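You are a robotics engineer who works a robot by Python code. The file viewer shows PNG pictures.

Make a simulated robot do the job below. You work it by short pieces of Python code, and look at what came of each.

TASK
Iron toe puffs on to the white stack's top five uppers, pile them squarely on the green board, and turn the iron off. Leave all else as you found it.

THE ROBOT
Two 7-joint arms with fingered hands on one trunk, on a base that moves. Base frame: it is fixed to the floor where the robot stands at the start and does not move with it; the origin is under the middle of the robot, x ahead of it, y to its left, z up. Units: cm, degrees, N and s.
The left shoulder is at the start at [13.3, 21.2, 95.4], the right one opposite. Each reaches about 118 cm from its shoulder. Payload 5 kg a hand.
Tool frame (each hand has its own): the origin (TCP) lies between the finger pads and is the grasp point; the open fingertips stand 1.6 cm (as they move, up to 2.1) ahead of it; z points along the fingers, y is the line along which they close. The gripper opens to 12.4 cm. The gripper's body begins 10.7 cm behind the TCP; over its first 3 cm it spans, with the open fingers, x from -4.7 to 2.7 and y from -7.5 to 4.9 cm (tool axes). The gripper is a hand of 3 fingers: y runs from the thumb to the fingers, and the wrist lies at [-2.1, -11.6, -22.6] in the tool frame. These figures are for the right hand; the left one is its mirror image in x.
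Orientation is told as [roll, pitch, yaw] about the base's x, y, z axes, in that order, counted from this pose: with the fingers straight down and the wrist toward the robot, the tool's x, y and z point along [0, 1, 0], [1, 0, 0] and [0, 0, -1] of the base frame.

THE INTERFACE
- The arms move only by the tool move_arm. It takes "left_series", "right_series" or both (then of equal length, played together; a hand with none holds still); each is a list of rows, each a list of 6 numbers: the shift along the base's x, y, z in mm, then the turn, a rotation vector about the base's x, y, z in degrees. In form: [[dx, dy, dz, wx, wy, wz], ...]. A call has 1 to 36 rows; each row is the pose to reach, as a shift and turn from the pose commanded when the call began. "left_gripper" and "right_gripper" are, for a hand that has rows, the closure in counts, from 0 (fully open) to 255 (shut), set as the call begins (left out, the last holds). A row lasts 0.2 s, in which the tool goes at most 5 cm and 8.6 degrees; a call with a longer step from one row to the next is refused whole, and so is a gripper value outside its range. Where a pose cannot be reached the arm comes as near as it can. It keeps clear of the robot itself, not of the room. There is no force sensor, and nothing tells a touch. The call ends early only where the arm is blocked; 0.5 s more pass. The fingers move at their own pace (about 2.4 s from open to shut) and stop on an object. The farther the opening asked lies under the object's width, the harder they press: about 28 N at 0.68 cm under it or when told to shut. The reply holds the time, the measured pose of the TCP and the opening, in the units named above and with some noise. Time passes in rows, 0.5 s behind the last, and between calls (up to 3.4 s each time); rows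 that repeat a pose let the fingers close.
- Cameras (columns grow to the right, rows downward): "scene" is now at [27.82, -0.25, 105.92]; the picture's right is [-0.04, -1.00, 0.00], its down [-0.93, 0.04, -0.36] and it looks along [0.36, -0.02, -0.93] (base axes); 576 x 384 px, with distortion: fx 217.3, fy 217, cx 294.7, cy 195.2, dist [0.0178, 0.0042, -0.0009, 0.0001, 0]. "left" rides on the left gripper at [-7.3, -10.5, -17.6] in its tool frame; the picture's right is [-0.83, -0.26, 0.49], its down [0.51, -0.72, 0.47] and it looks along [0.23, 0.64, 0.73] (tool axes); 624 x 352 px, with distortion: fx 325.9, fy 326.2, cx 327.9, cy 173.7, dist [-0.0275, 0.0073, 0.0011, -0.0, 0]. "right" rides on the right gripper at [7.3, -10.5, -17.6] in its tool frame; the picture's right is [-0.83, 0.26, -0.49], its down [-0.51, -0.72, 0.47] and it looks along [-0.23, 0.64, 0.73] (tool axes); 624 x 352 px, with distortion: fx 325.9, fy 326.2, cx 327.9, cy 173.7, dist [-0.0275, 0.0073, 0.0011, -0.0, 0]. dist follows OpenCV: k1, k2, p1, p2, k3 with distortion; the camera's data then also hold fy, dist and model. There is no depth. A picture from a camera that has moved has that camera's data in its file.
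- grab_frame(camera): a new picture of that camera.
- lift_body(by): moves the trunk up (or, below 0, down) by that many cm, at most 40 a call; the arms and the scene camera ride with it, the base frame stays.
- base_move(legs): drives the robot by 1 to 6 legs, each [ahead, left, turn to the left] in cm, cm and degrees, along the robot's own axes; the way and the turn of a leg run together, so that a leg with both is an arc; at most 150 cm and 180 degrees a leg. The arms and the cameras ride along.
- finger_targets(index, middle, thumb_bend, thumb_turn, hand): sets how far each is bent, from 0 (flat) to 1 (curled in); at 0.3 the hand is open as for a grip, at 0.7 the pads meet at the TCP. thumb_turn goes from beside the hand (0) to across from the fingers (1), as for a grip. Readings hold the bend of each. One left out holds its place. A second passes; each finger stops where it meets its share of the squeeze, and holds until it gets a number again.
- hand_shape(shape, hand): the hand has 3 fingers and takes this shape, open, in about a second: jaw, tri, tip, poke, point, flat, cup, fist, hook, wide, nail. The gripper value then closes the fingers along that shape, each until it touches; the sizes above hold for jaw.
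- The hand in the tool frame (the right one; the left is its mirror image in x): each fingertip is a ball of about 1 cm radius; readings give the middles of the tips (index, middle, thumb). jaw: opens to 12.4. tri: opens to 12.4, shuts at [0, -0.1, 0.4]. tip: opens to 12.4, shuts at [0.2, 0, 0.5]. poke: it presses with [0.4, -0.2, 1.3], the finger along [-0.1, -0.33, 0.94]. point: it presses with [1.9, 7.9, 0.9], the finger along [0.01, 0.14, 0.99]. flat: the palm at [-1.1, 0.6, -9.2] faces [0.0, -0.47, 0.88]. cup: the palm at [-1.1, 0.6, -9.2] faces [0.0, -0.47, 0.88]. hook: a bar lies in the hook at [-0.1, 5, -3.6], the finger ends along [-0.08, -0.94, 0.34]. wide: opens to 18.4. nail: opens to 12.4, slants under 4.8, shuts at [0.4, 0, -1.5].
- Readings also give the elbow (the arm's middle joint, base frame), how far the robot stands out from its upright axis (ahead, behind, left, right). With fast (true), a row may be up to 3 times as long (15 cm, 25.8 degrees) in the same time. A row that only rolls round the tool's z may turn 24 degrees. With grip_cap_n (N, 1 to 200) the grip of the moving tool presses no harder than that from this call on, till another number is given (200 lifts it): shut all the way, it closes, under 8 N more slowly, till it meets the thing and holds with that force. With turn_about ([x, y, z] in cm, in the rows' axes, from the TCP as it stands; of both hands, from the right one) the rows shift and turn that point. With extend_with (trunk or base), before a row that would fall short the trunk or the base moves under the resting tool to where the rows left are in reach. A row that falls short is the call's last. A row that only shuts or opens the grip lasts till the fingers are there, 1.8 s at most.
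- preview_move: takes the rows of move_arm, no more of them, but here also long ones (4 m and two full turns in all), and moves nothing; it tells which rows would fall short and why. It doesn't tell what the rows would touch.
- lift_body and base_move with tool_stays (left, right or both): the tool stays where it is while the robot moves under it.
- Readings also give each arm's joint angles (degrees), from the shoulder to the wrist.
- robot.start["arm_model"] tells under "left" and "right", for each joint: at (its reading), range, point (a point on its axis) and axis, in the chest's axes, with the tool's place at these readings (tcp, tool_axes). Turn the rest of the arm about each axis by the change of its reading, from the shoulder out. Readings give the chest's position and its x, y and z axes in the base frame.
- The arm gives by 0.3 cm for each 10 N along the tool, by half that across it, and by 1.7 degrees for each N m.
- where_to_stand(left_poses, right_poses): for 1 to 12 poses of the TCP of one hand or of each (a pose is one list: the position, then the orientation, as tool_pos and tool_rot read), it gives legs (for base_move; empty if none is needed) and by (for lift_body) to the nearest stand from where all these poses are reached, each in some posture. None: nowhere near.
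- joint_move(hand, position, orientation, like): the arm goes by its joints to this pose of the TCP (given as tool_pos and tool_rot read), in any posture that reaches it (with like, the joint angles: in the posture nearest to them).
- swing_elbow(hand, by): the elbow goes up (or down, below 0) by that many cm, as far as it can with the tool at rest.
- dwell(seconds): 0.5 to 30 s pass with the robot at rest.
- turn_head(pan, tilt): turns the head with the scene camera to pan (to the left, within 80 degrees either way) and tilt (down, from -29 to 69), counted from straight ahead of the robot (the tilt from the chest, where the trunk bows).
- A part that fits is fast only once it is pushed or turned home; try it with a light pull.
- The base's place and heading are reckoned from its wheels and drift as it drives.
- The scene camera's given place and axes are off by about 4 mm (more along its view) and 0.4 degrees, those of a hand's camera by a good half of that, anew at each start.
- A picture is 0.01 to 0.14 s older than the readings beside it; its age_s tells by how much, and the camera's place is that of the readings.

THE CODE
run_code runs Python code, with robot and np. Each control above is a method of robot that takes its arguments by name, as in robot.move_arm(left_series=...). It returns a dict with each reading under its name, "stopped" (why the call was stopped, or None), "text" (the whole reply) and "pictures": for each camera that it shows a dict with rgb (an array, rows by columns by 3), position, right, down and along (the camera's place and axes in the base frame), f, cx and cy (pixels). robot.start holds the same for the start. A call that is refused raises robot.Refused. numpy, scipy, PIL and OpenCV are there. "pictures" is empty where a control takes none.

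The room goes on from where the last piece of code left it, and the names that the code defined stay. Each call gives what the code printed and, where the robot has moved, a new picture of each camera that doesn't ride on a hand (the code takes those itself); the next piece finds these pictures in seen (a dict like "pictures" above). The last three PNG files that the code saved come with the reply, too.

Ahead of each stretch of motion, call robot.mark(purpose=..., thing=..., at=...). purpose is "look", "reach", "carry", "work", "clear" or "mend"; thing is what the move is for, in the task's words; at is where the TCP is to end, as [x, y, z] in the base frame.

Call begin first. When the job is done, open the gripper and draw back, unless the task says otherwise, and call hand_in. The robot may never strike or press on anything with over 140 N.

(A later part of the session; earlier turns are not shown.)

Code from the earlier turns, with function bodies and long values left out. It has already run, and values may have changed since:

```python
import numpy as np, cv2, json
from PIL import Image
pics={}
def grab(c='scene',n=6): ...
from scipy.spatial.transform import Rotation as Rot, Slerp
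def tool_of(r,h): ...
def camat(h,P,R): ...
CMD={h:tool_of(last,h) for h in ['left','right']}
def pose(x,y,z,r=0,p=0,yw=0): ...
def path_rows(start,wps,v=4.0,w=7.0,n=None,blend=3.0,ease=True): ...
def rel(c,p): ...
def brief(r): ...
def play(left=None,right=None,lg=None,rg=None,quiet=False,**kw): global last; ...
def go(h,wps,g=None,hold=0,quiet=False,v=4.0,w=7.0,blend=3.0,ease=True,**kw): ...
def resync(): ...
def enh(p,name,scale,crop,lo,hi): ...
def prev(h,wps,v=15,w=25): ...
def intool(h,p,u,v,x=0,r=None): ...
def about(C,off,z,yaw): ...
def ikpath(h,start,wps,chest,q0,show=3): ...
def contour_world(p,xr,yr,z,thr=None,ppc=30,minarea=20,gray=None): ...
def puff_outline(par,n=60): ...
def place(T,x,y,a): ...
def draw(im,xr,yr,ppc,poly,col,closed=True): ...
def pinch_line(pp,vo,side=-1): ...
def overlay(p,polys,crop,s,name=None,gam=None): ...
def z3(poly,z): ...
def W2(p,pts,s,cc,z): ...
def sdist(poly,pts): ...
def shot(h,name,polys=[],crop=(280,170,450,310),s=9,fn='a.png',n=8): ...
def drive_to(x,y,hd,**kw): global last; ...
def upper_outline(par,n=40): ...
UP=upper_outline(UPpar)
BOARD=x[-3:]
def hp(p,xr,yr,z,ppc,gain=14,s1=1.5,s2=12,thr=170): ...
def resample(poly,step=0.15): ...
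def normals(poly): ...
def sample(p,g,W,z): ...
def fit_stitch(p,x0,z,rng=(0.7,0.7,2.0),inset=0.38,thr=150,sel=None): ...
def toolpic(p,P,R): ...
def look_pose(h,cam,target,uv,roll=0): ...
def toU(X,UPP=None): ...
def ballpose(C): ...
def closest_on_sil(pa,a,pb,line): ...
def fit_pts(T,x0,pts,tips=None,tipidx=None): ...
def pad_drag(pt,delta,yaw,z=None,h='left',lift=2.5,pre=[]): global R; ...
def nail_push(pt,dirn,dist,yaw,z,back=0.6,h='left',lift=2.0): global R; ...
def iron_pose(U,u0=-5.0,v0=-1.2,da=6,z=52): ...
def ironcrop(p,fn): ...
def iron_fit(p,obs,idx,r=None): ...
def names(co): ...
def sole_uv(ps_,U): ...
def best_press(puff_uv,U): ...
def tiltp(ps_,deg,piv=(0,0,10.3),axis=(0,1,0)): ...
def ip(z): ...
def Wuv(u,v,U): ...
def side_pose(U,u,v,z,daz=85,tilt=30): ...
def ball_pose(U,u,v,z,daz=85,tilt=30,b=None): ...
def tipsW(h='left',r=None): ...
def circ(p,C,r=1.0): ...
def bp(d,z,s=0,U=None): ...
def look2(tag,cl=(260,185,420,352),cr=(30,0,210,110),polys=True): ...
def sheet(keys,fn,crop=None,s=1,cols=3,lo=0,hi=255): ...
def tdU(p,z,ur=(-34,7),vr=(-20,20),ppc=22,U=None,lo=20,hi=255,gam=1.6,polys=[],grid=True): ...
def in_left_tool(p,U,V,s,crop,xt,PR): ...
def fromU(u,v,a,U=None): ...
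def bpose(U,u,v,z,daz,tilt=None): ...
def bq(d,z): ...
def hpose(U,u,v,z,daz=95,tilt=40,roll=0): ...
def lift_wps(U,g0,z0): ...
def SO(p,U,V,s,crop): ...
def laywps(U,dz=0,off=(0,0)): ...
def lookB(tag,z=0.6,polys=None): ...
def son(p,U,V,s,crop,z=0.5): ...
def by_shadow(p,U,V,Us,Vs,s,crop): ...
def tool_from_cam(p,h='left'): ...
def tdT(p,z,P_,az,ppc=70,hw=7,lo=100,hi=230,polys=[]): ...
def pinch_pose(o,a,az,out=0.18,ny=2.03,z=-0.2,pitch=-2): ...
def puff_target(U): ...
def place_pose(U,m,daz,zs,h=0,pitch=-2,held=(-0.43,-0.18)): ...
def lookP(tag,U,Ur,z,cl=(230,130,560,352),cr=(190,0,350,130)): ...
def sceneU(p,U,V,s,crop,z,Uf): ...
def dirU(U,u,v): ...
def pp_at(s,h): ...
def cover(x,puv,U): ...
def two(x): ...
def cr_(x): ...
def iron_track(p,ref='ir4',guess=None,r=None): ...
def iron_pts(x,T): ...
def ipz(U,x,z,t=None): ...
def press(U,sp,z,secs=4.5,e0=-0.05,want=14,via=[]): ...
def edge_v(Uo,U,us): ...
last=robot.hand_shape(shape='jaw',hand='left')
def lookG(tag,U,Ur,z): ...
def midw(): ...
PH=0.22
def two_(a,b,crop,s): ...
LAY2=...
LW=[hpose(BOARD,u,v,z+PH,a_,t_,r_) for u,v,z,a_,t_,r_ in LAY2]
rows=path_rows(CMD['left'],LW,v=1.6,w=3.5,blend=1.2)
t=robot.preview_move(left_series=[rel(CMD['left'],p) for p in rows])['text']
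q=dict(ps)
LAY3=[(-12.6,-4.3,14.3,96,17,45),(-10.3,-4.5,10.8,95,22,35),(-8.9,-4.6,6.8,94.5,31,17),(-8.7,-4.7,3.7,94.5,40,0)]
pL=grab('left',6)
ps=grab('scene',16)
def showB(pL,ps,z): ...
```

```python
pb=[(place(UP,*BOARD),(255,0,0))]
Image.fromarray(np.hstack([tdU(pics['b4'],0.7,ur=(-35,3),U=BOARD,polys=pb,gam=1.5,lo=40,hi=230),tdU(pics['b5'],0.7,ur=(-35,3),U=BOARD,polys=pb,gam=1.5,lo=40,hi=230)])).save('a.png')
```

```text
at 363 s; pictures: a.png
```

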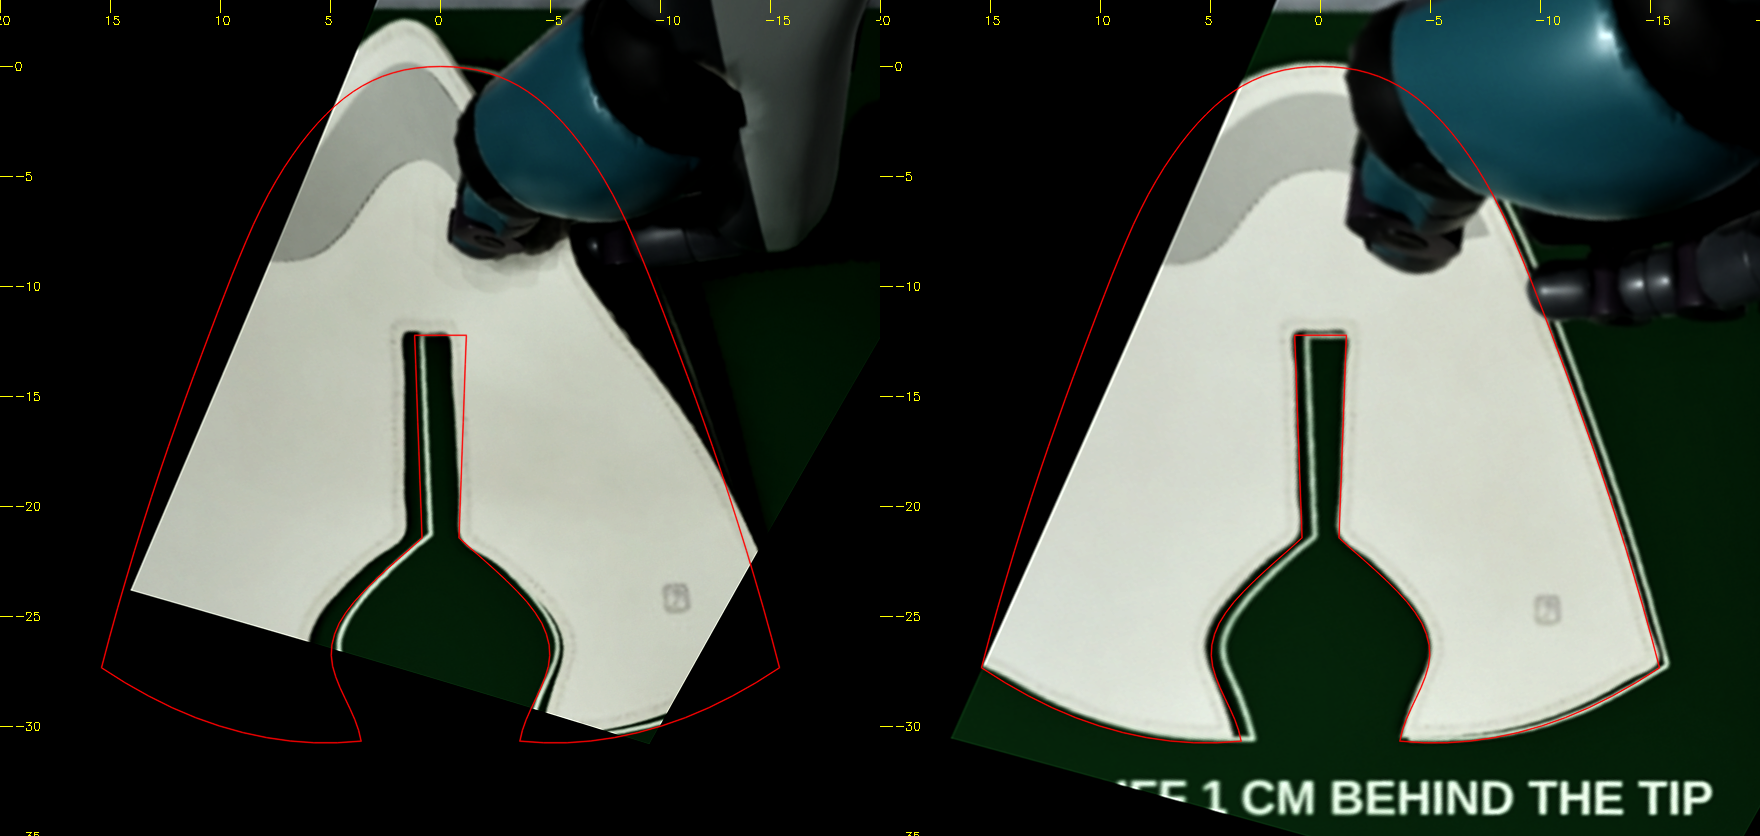

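```python
robot.mark(purpose='clear',thing='upper 2',at=[float(v) for v in np.round(hpose(BOARD,-12,-13,12)[0],1)])
rows=[CMD['left']]+path_rows(CMD['left'],[hpose(BOARD,-8.3,-10.5,3.6+PH,94.5,40,0),hpose(BOARD,-12,-13.5,13,94.5,38,0)],v=1.6,w=4,blend=1.0)
play(left=rows,lg=210)
pL=grab('left',8); pics['l2c']=pL; ps=grab('scene',12); pics['sl2c']=ps
showB(pL,ps,0.9)
pr=grab('right',12); pics['rs3']=pr
U3r,sc,md=fit_stitch(pr,[40.04,120.38,38.],34.5,rng=(0.8,0.8,3)); print(U3r,sc,md)
Image.fromarray(tdU(pr,34.5,U=U3r,polys=[(place(UP,*U3r),(0,0,255))],lo=100,gam=2.5,ppc=28)).save('b.png')
```

```text
left [-47.17, 100.84, 12.85] [0.2, 51.8, -80.2] w 2.37 q [113.5, 63.1, -120.9, 78.6, -111.9, 25.4, 50.9] cmd-err [ 0.1   0.14 -0.15]
right [66.02, 98.95, 51.03] [-0.2, -0.1, 134.9] w 1.91 q [-34.9, 104.7, 68.9, 87.3, 121.8, -49.3, -52.1] cmd-err [ 0.02 -0.05  0.03]
t 366.8 base [8.23, 22.49, 85.6] chest [9.53, 37.7, 84.67] stopped None
[ 40.28 120.15  37.65] -781.1964096947536 -81.17327908661113
at 367 s; pictures: scene, a.png, b.png
```

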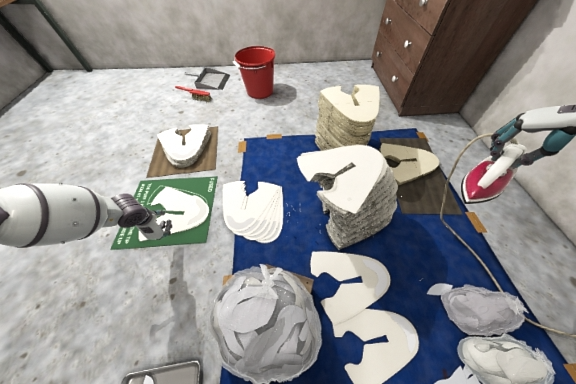

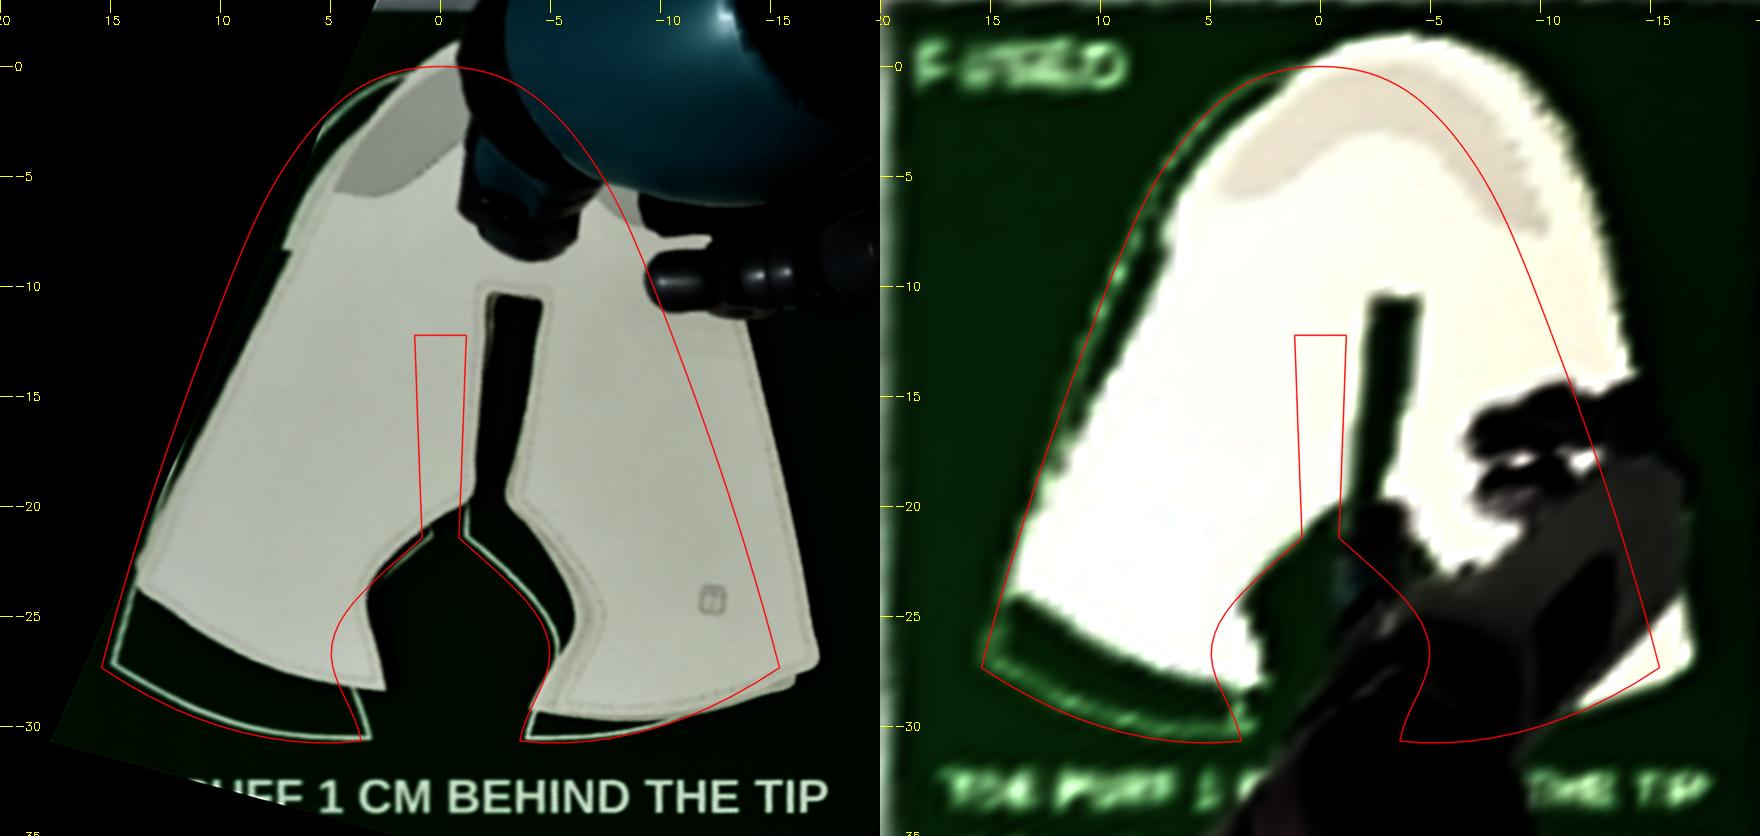

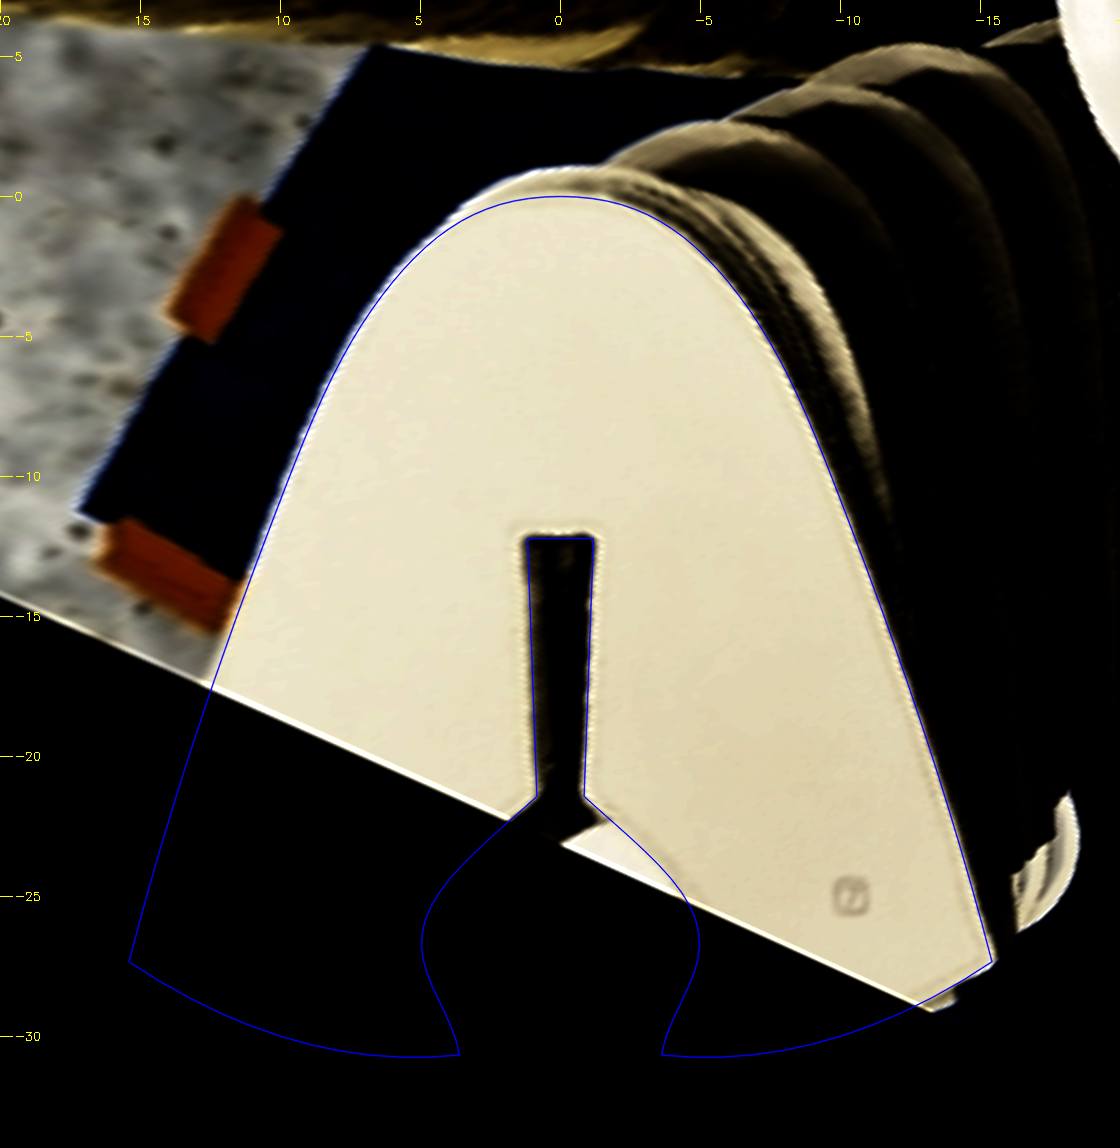

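```python
def rigid(T,Q):
    T=np.array(T,float);Q=np.array(Q,float); a=T-T.mean(0); b=Q-Q.mean(0); th=np.arctan2((a[:,0]*b[:,1]-a[:,1]*b[:,0]).sum(),(a*b).sum())
    R_=np.array([[np.cos(th),-np.sin(th)],[np.sin(th),np.cos(th)]]); t=Q.mean(0)-R_@T.mean(0); return np.r_[t,np.degrees(th)],np.round(T@R_.T+t-Q,1)
def uvB(x,y,ppc=22,u0=3,v0=20): return (u0-y/ppc,v0-x/ppc)
TC=[(-12.2,1.2),(-12.2,-1.2),(-27.3,15.4),(-30.7,3.6),(-30.7,-3.6),(-27.3,-15.4)]
D1,res=rigid(TC,[uvB(487,293),uvB(543,298),uvB(137,586),uvB(385,690),uvB(530,708),uvB(797,683)]); print(D1,res)
def comp(U,D): return np.r_[Wuv(D[0],D[1],U),U[2]+D[2]]
NOW=comp(BOARD,D1); print(NOW)
for S in [(-7.5,-3.5),(-6.5,-4.5),(-9,-5)]:
  for tl in (42,46):
    b=np.array([1.55,4.6,0.8])
    w=[ball_pose(NOW,*S,1.9,97,tl,b),ball_pose(BOARD,*S,1.9,97,tl,b)]
    print(S,tl,np.round(w[1][0],1),prev('left',w)[:200])
print(last['left_fingertips'],last['left_bend'])
```

```text
[ 1.48 -5.15 -8.2 ] [[-0.1 -0.1]
 [-0.2  0.1]
 [ 0.3  0.2]
 [-0.   0.3]
 [-0.2 -0.2]
 [ 0.3 -0.3]]
[-34.58 110.21  -3.14]
(-7.5, -3.5) 42 [-45.7 113.2   5.9] 2 rows: every row is in reach
(-7.5, -3.5) 46 [-45.8 113.4   5.7] 2 rows: every row is in reach
(-6.5, -4.5) 42 [-44.6 112.3   5.9] 2 rows: every row is in reach
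(-6.5, -4.5) 46 [-44.7 112.5   5.7] 2 rows: every row is in reach
(-9, -5) 42 [-47.1 111.5   5.9] 2 rows: every row is in reach
(-9, -5) 46 [-47.1 111.8   5.7] 2 rows: every row is in reach
[[-0.96, 2.11, 0.48], [1.52, 2.1, 0.56], [0.04, -2.19, 0.28]] [0.63, 0.63, 0.62, 1.0]
at 367 s; pictures: scene
```

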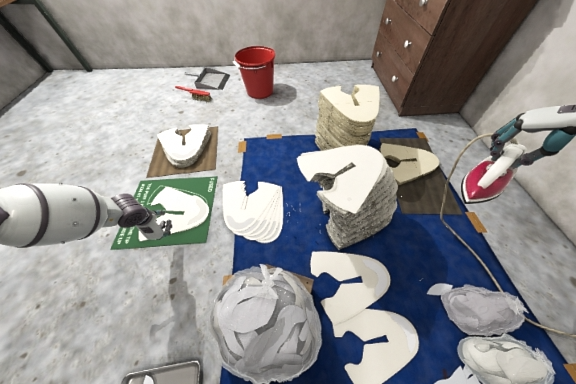

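```python
S=(-7.2,-2.8); TL=45
bb=np.array([1.55,4.5,0.8])
robot.mark(purpose='mend',thing='uppers 1 and 2 (slide back on to the outline)',at=[float(v) for v in np.round(ball_pose(BOARD,*S,1.9,97,TL,bb)[0],1)])
go('left',[ball_pose(NOW,S[0]-0.7,S[1]-0.6,6,97,TL,bb),ball_pose(NOW,*S,3.0,97,TL,bb)],g=125,v=1.8,w=4,blend=1.5)
print(last['left_fingertips'],last['left_bend']); tw=tipsW(); print(np.round([toU(t,NOW) for t in tw],2))
ft=np.array(last['left_fingertips']); bb=ft[1].copy()
ez=(tool_of(last,'left')[0]-CMD['left'][0])[2]; b0=np.array(last['left_bend'])
def slide_pose(f,z):
    U_=NOW+(BOARD-NOW)*f; return ball_pose(U_,*S,z,97,TL,bb)
zc=1.85-0.15-ez
go('left',[slide_pose(0,zc)],v=0.5); print(last['left_fingertips'],np.round([toU(t,NOW) for t in tipsW()],2))
pics['m0']=grab('left',4)
go('left',[slide_pose(0.3,zc)],v=0.5); print(last['left_fingertips'],np.round([toU(t,NOW) for t in tipsW()],2))
pics['m1']=grab('left',6); pb=[(place(UP,*BOARD),(255,0,0)),(place(UP,*NOW),(0,0,255))]
Image.fromarray(np.hstack([tdU(pics[k],0.85,ur=(-35,3),U=BOARD,polys=pb,gam=1.3,lo=30,hi=230) for k in ('m0','m1')])).save('a.png')
```

```text
left [-43.73, 110.26, 6.62] [0.2, 44.9, -86.1] w 6.11 q [106.3, 46.1, -112.9, 50.2, -78.8, 33.4, 13.0] cmd-err [-0.09 -0.05 -0.13]
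right [66.0, 98.96, 51.05] [-0.2, -0.1, 134.9] w 1.92 q [-34.8, 104.6, 69.0, 87.3, 121.7, -49.4, -52.0] cmd-err [ 0.   -0.04  0.05]
t 369.1 base [8.23, 22.49, 85.6] chest [9.54, 37.59, 84.54] stopped None
[[-0.87, 4.09, 0.48], [1.45, 4.21, 0.55], [-0.06, -4.2, 0.23]] [0.5, 0.5, 0.52, 1.0]
[[-9.69 -3.09  3.39]
 [-7.38 -2.85  3.26]
 [-9.59  2.66  9.42]]
left [-43.59, 110.34, 5.14] [0.2, 44.9, -86.1] w 6.08 q [104.4, 44.3, -111.5, 46.8, -77.2, 33.4, 10.5] cmd-err [-0.05  0.05 -0.05]
right [66.01, 98.95, 51.06] [-0.2, -0.1, 134.9] w 1.92 q [-34.8, 104.6, 69.0, 87.3, 121.7, -49.4, -52.0] cmd-err [ 0.01 -0.05  0.06]
t 370.5 base [8.23, 22.49, 85.6] chest [9.55, 37.57, 84.54] stopped None
[[-0.87, 4.09, 0.48], [1.45, 3.98, 0.45], [-0.06, -4.2, 0.23]] [[-9.56 -3.    1.91]
 [-7.26 -2.67  2.02]
 [-9.45  2.75  7.94]]
left [-44.01, 111.28, 5.08] [0.4, 44.5, -83.6] w 6.36 q [103.8, 42.6, -110.0, 42.7, -75.1, 35.4, 9.5] cmd-err [ 0.1  -0.12 -0.11]
right [66.01, 98.95, 51.06] [-0.2, -0.1, 134.9] w 1.92 q [-34.8, 104.6, 69.0, 87.3, 121.7, -49.4, -52.0] cmd-err [ 0.01 -0.05  0.06]
t 371.8 base [8.23, 22.49, 85.6] chest [9.55, 37.56, 84.54] stopped None
[[-0.87, 4.09, 0.48], [1.56, 4.2, 0.45], [0.01, -4.31, 0.29]] [[ -9.91  -2.13   1.87]
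 [ -7.49  -1.84   1.82]
 [-10.01   3.79   7.89]]
at 372 s; pictures: scene, a.png
```

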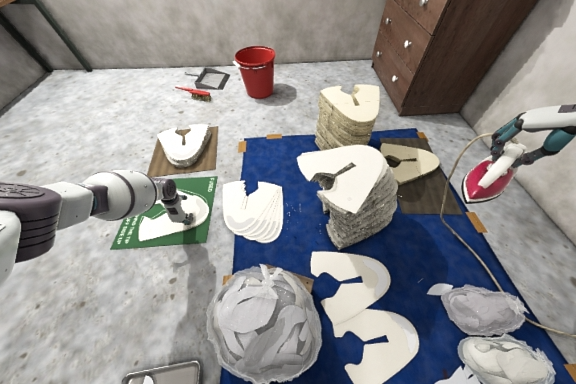

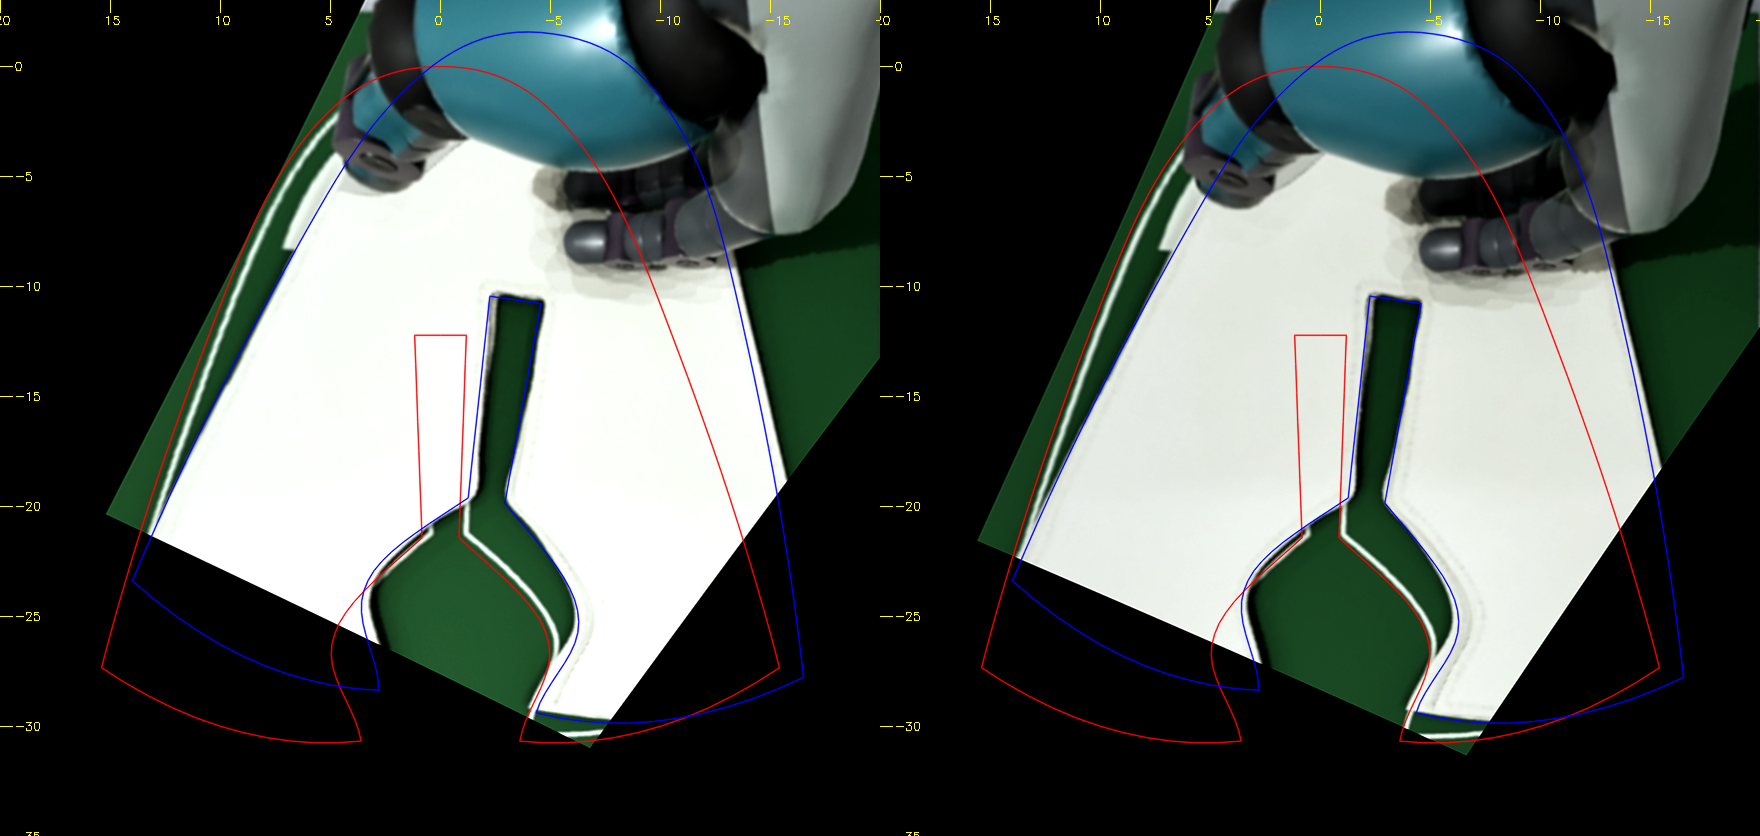

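```python
C0=CMD['left']
def slide_pose(f,dz):
    U_=NOW+(BOARD-NOW)*f; q=toU(C0[0],NOW); Rz=Rot.from_euler('z',U_[2]-NOW[2],degrees=True).as_matrix()
    return np.r_[Wuv(q[0],q[1],U_),C0[0][2]+dz],Rz@C0[1]
print(prev('left',[slide_pose(1,-0.4)]))
go('left',[slide_pose(0,-0.35),slide_pose(0.3,-0.35)],v=0.35,blend=0.1); print(last['left_fingertips'],np.round([toU(t,NOW) for t in tipsW()],2))
pics['m2']=grab('left',6)
Image.fromarray(np.hstack([tdU(pics[k],0.85,ur=(-35,3),U=BOARD,polys=pb,gam=2,lo=30,hi=255) for k in ('m1','m2')])).save('a.png')
```

```text
1 rows: every row is in reach
left [-44.67, 112.47, 5.06] [0.3, 44.2, -81.1] w 6.4 q [102.8, 40.3, -108.3, 37.5, -72.9, 37.1, 8.0] cmd-err [ 0.06 -0.02  0.22]
right [66.02, 98.93, 51.08] [-0.2, -0.1, 134.9] w 1.92 q [-34.8, 104.6, 69.0, 87.3, 121.7, -49.4, -52.0] cmd-err [ 0.02 -0.07  0.08]
t 373.4 base [8.23, 22.49, 85.6] chest [9.53, 37.48, 84.52] stopped None
[[-0.87, 4.09, 0.48], [1.58, 4.11, 0.46], [0.01, -4.31, 0.29]] [[-10.51  -1.01   1.86]
 [ -8.11  -0.54   1.87]
 [-10.88   4.93   7.86]]
at 373 s; pictures: scene, a.png
```

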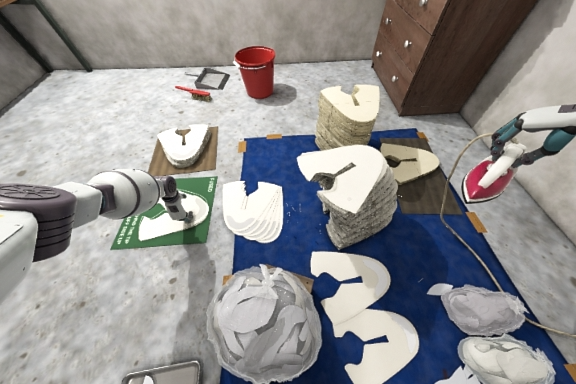

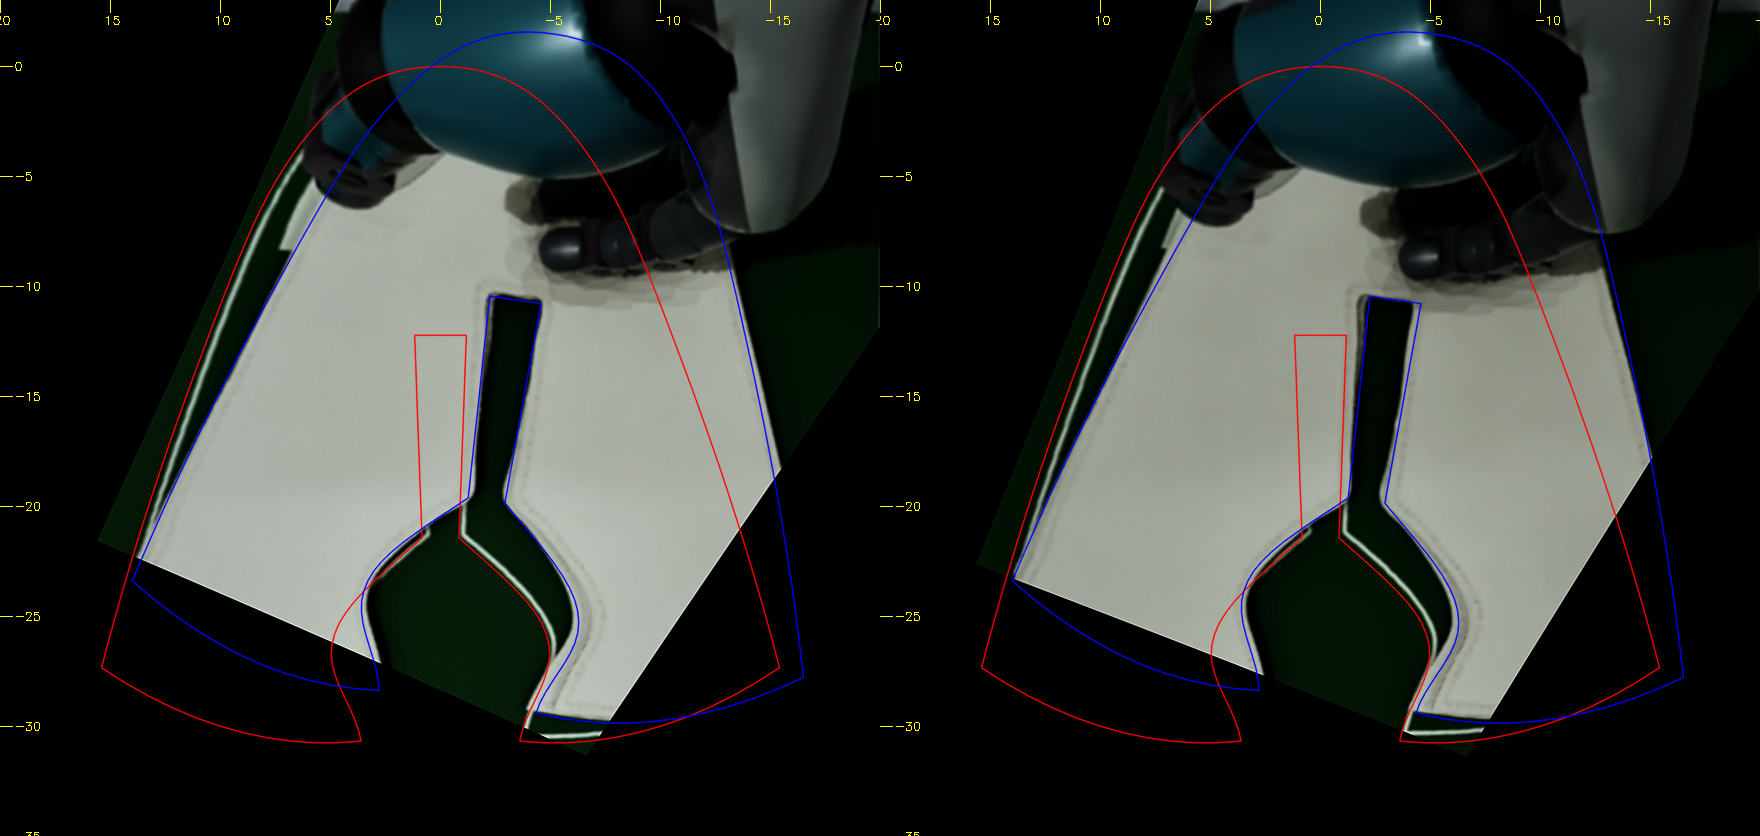

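```python
pics['m2']=grab('left',14)
Image.fromarray(np.hstack([tdU(pics[k],0.85,ur=(-31,-4),vr=(-10,4),ppc=38,U=BOARD,polys=[],gam=1.6,lo=60,hi=225) for k in ('l2c','m1','m2')])).save('a.png')
pL=pics['m2']; overlay(pL,[(circ(pL,t),(255,0,0)) for t in tipsW()[:2]],(230,100,430,250),6,'b.png',gam=0.7)
```

```text
at 373 s; pictures: a.png, b.png
```

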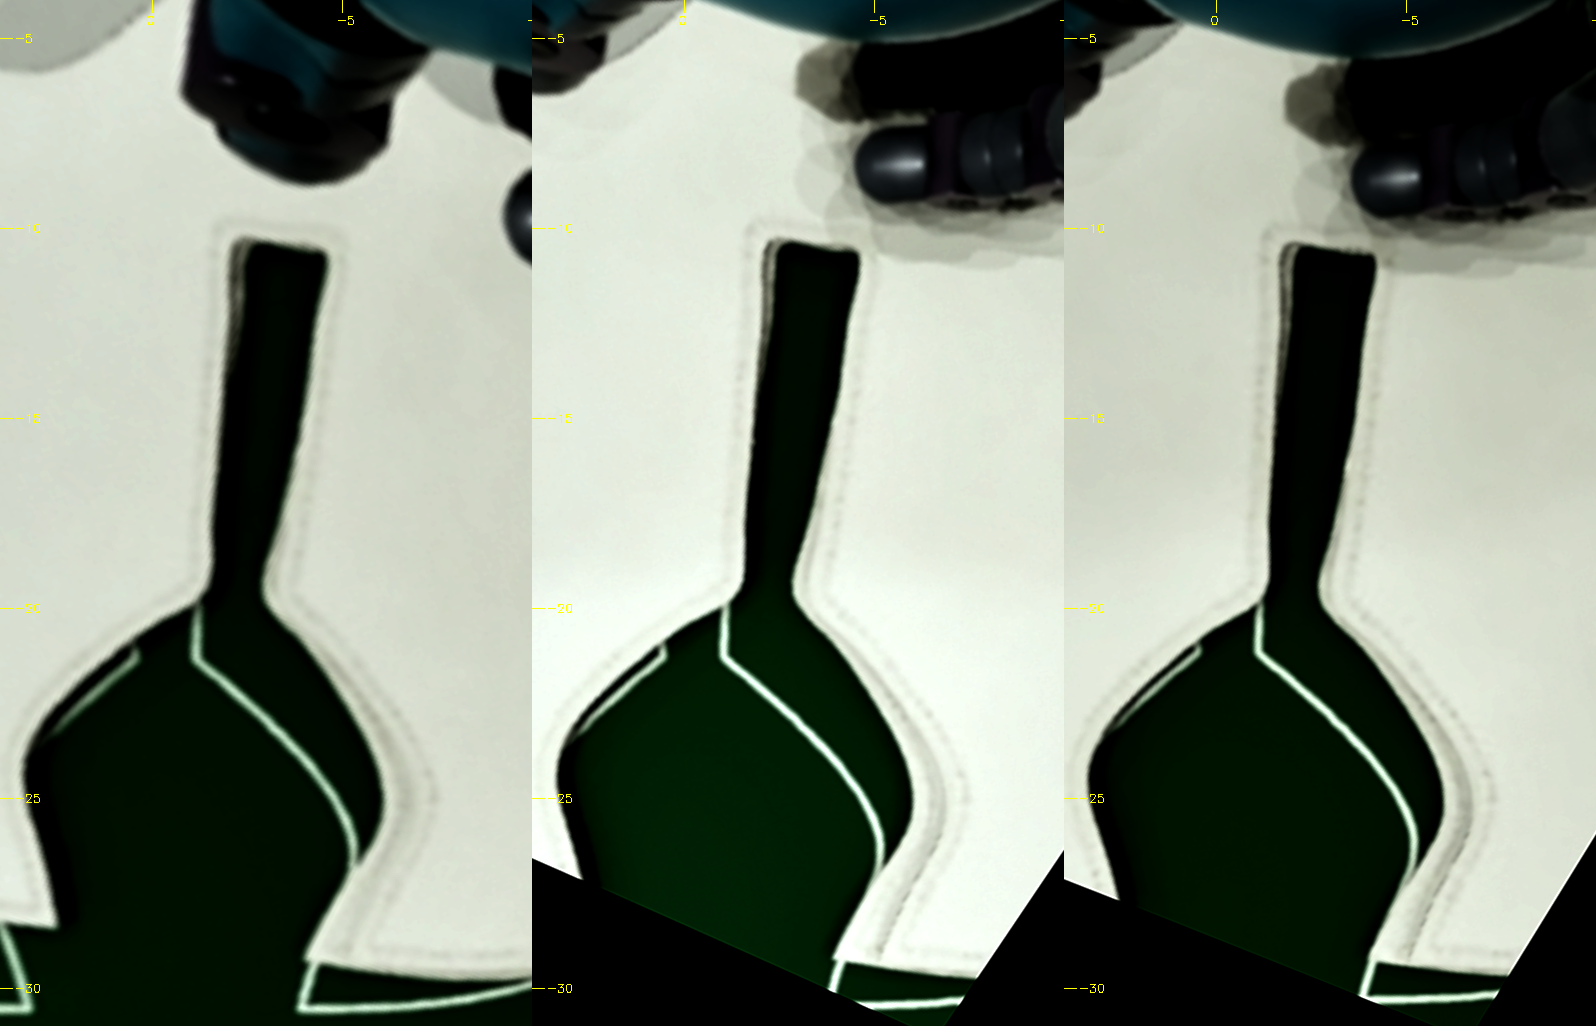

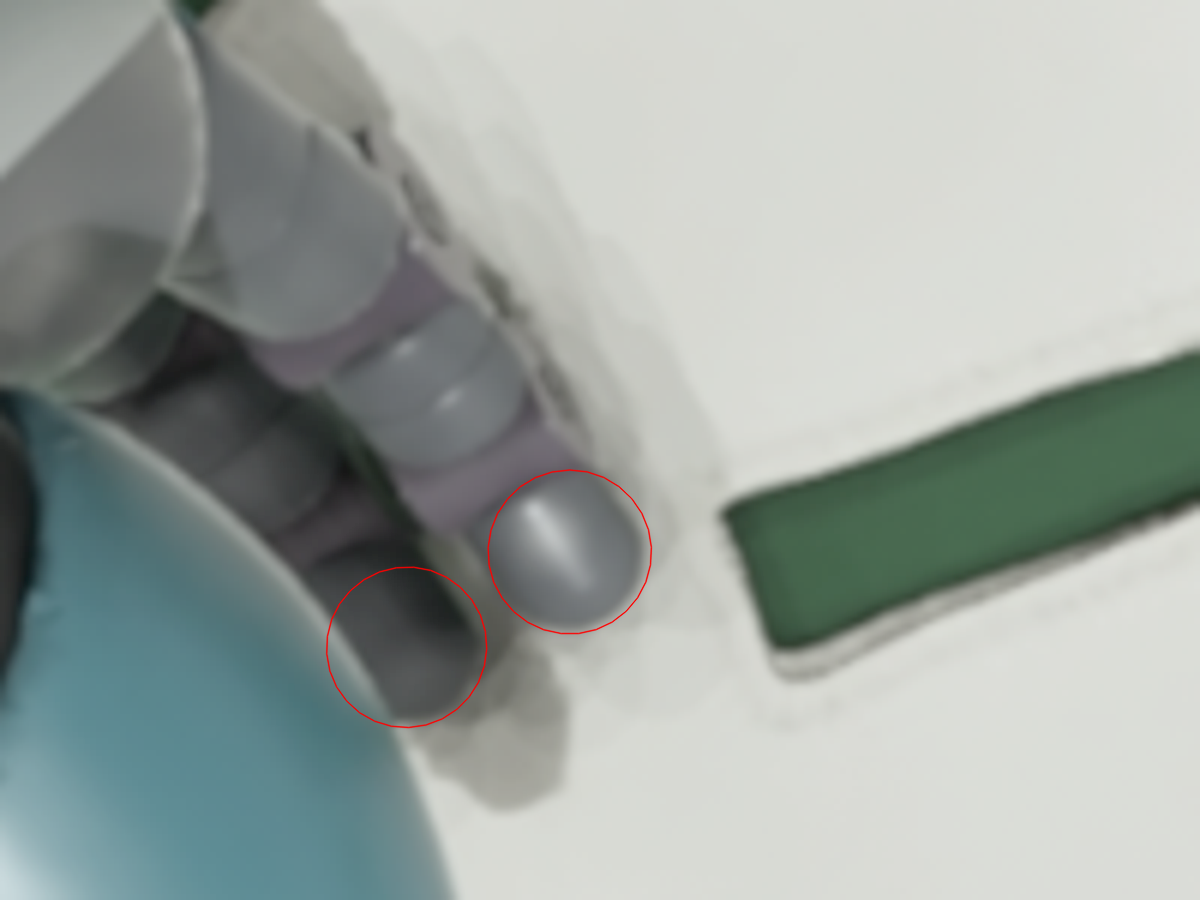

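```python
D2=D1*0.89; NOW2=comp(BOARD,D2)
G=(-7.8,-2.6)
def sp(f,z): return side_pose(NOW2+(BOARD-NOW2)*f,*G,z,96,40)
print(prev('left',[sp(0,4.2),sp(1.3,3.9)]))
go('left',[(CMD['left'][0]+[0,0,1.2],CMD['left'][1]),sp(0,5.6)],g=210,v=0.7,w=2,blend=0.5,quiet=True); e0=(tool_of(last,'left')[0]-CMD['left'][0])[2]
z=4.35
for i in range(3):
    go('left',[sp(0,z)],v=0.5,quiet=True); e=(tool_of(last,'left')[0]-CMD['left'][0])[2]; print(z,round(e-e0,2),np.round([t[2] for t in tipsW()],2))
    if e-e0>0.13: break
    z-=0.28
pics['m3']=grab('left',3)
go('left',[sp(0.4,z)],v=0.45); print(np.round([toU(t,NOW2) for t in tipsW()],2))
pics['m4']=grab('left',6); pb=[(place(UP,*BOARD),(255,0,0)),(place(UP,*NOW2),(0,0,255))]
Image.fromarray(np.hstack([tdU(pics[k],0.85,ur=(-35,3),U=BOARD,polys=pb,gam=1.6,lo=30,hi=240) for k in ('m3','m4')])).save('a.png')
```

```text
1 rows: every row is in reach
4.35 0.03 [2.33 2.56 5.77]
4.069999999999999 0.18 [2.21 2.41 5.63]
left [-43.17, 109.89, 4.23] [0.1, 49.6, -83.4] w 2.21 q [104.5, 44.9, -115.3, 50.2, -82.5, 25.7, 20.8] cmd-err [0.07 0.05 0.16]
right [66.03, 98.93, 51.08] [-0.2, -0.1, 134.9] w 1.94 q [-34.8, 104.6, 69.0, 87.3, 121.7, -49.4, -52.0] cmd-err [ 0.03 -0.07  0.08]
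t 379.1 base [8.23, 22.49, 85.6] chest [9.58, 37.55, 84.46] stopped None
[[-9.08 -2.26  2.25]
 [-6.65 -1.99  2.34]
 [-8.63  0.55  5.67]]
at 379 s; pictures: scene, a.png
```

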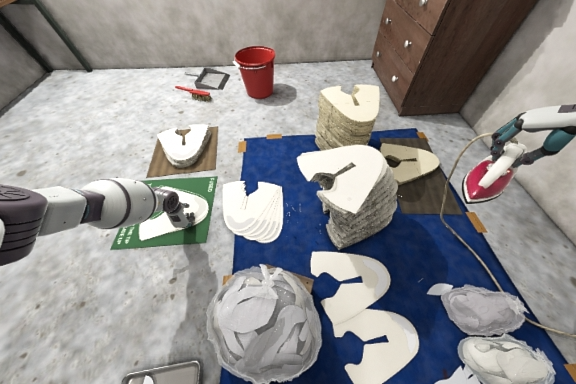

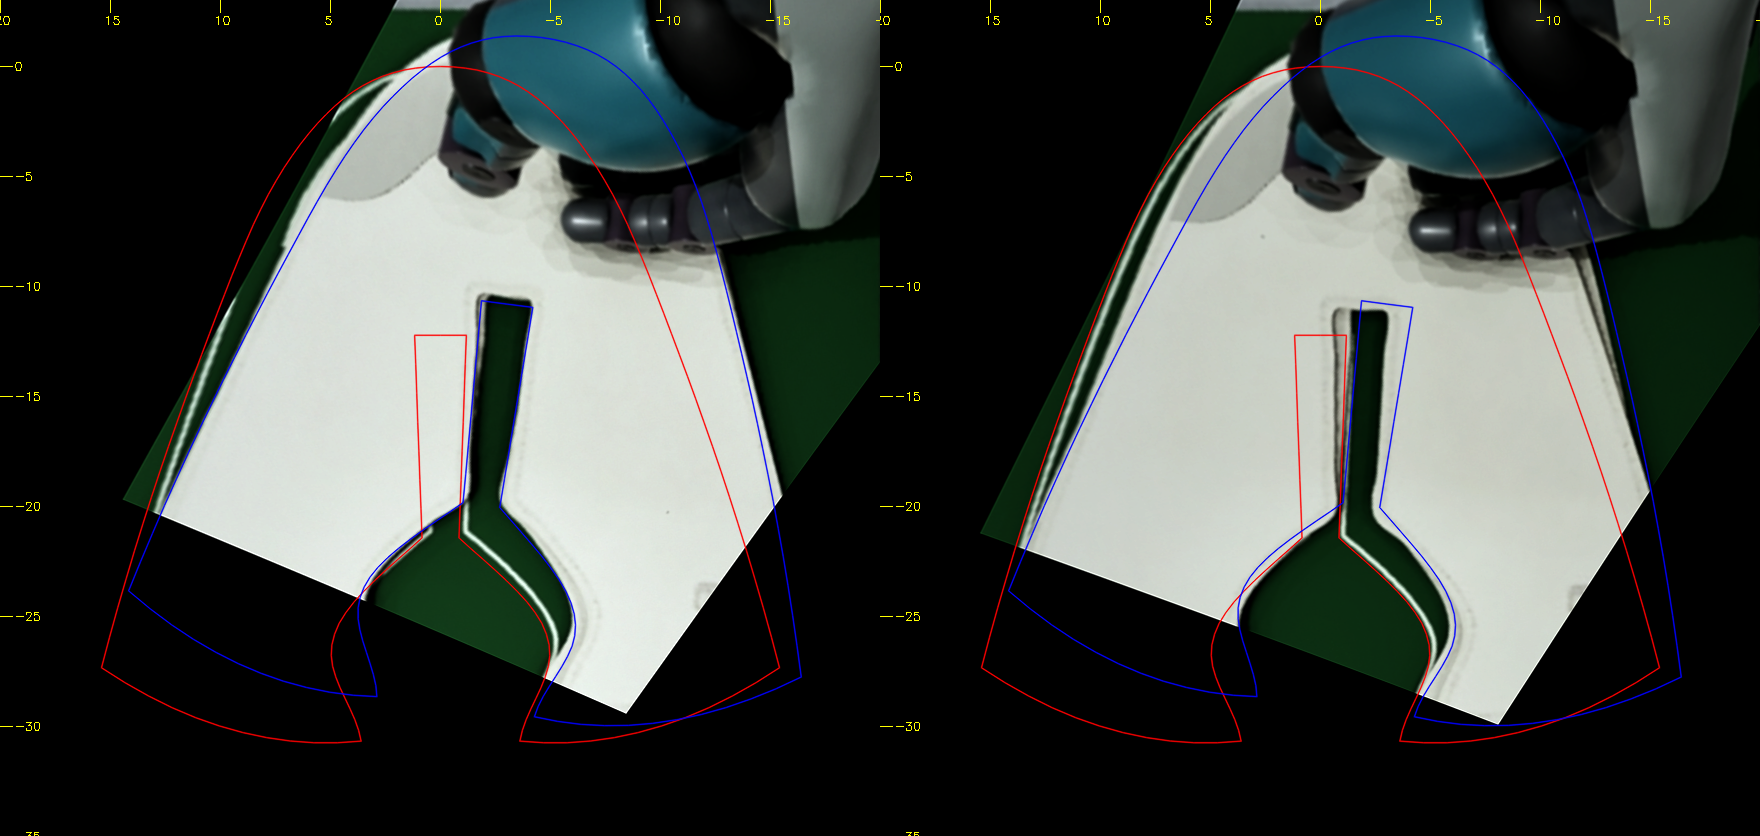

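```python
z2=z-0.3
go('left',[sp(0.4,z2)],v=0.5,quiet=True); print('err',np.round(tool_of(last,'left')[0]-CMD['left'][0],2))
go('left',[sp(0.62,z2)],v=0.9); print(np.round([toU(t,NOW2) for t in tipsW()],2))
pics['m5']=grab('left',10)
def zoomB(keys,ur=(-31,-3),vr=(-16,10),ppc=24): Image.fromarray(np.hstack([tdU(pics[k],0.85,ur=ur,vr=vr,ppc=ppc,U=BOARD,polys=[(place(UP,*BOARD),(255,0,0))],gam=1.6,lo=40,hi=235) for k in keys])).save('a.png')
zoomB(['m3','m4','m5'],ur=(-24,-5),vr=(-14,2),ppc=38)
```

```text
err [ 0.06 -0.06  0.28]
left [-43.5, 110.51, 4.0] [0.4, 48.9, -81.5] w 2.3 q [103.6, 43.6, -113.5, 47.1, -79.9, 27.4, 18.8] cmd-err [ 0.04 -0.09  0.23]
right [66.01, 98.97, 51.09] [-0.2, -0.2, 134.9] w 1.94 q [-34.8, 104.6, 69.0, 87.3, 121.7, -49.4, -52.0] cmd-err [ 0.01 -0.03  0.09]
t 380.9 base [8.23, 22.49, 85.6] chest [9.63, 37.63, 84.58] stopped None
[[-9.39 -1.69  2.02]
 [-6.94 -1.29  2.23]
 [-9.04  1.16  5.42]]
at 381 s; pictures: scene, a.png
```

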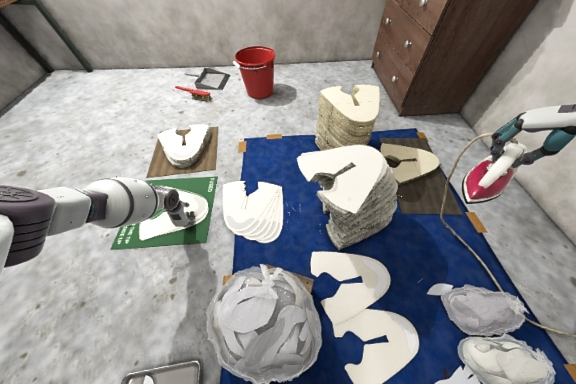

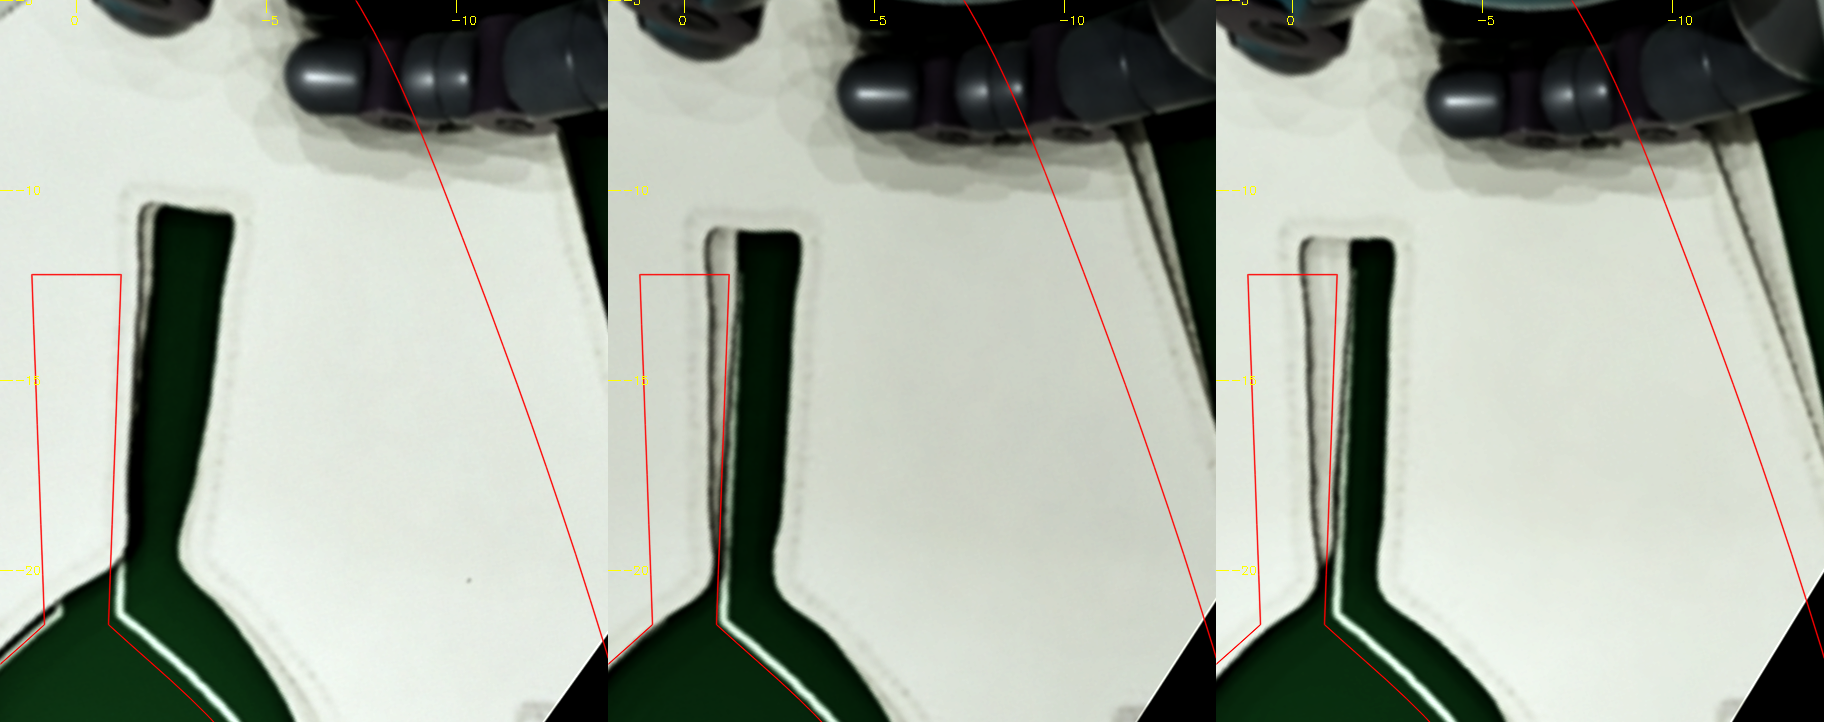

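```python
z3_=4.22
go('left',[sp(0.62,z3_)],v=0.5,quiet=True); print('err',np.round(tool_of(last,'left')[0]-CMD['left'][0],2),e0)
go('left',[sp(0.98,z3_)],v=0.45); print(np.round([toU(t,NOW2) for t in tipsW()],2))
pics['m6']=grab('left',10)
zoomB(['m5','m6'],ur=(-28,-3),vr=(-16,12),ppc=32)
```

```text
err [0.13 0.06 0.17] -0.05999999999999961
left [-43.84, 111.88, 4.18] [0.2, 49.4, -79.1] w 2.18 q [103.5, 42.2, -112.9, 44.3, -79.4, 28.0, 20.3] cmd-err [ 0.18  0.02 -0.04]
right [65.98, 99.01, 51.05] [-0.2, -0.1, 134.9] w 1.94 q [-34.8, 104.6, 69.0, 87.3, 121.7, -49.4, -52.0] cmd-err [-0.02  0.01  0.05]
t 383.1 base [8.23, 22.49, 85.6] chest [9.49, 37.59, 84.58] stopped None
[[-9.74 -0.35  2.2 ]
 [-7.44  0.14  2.28]
 [-9.51  2.49  5.61]]
at 383 s; pictures: scene, a.png
```

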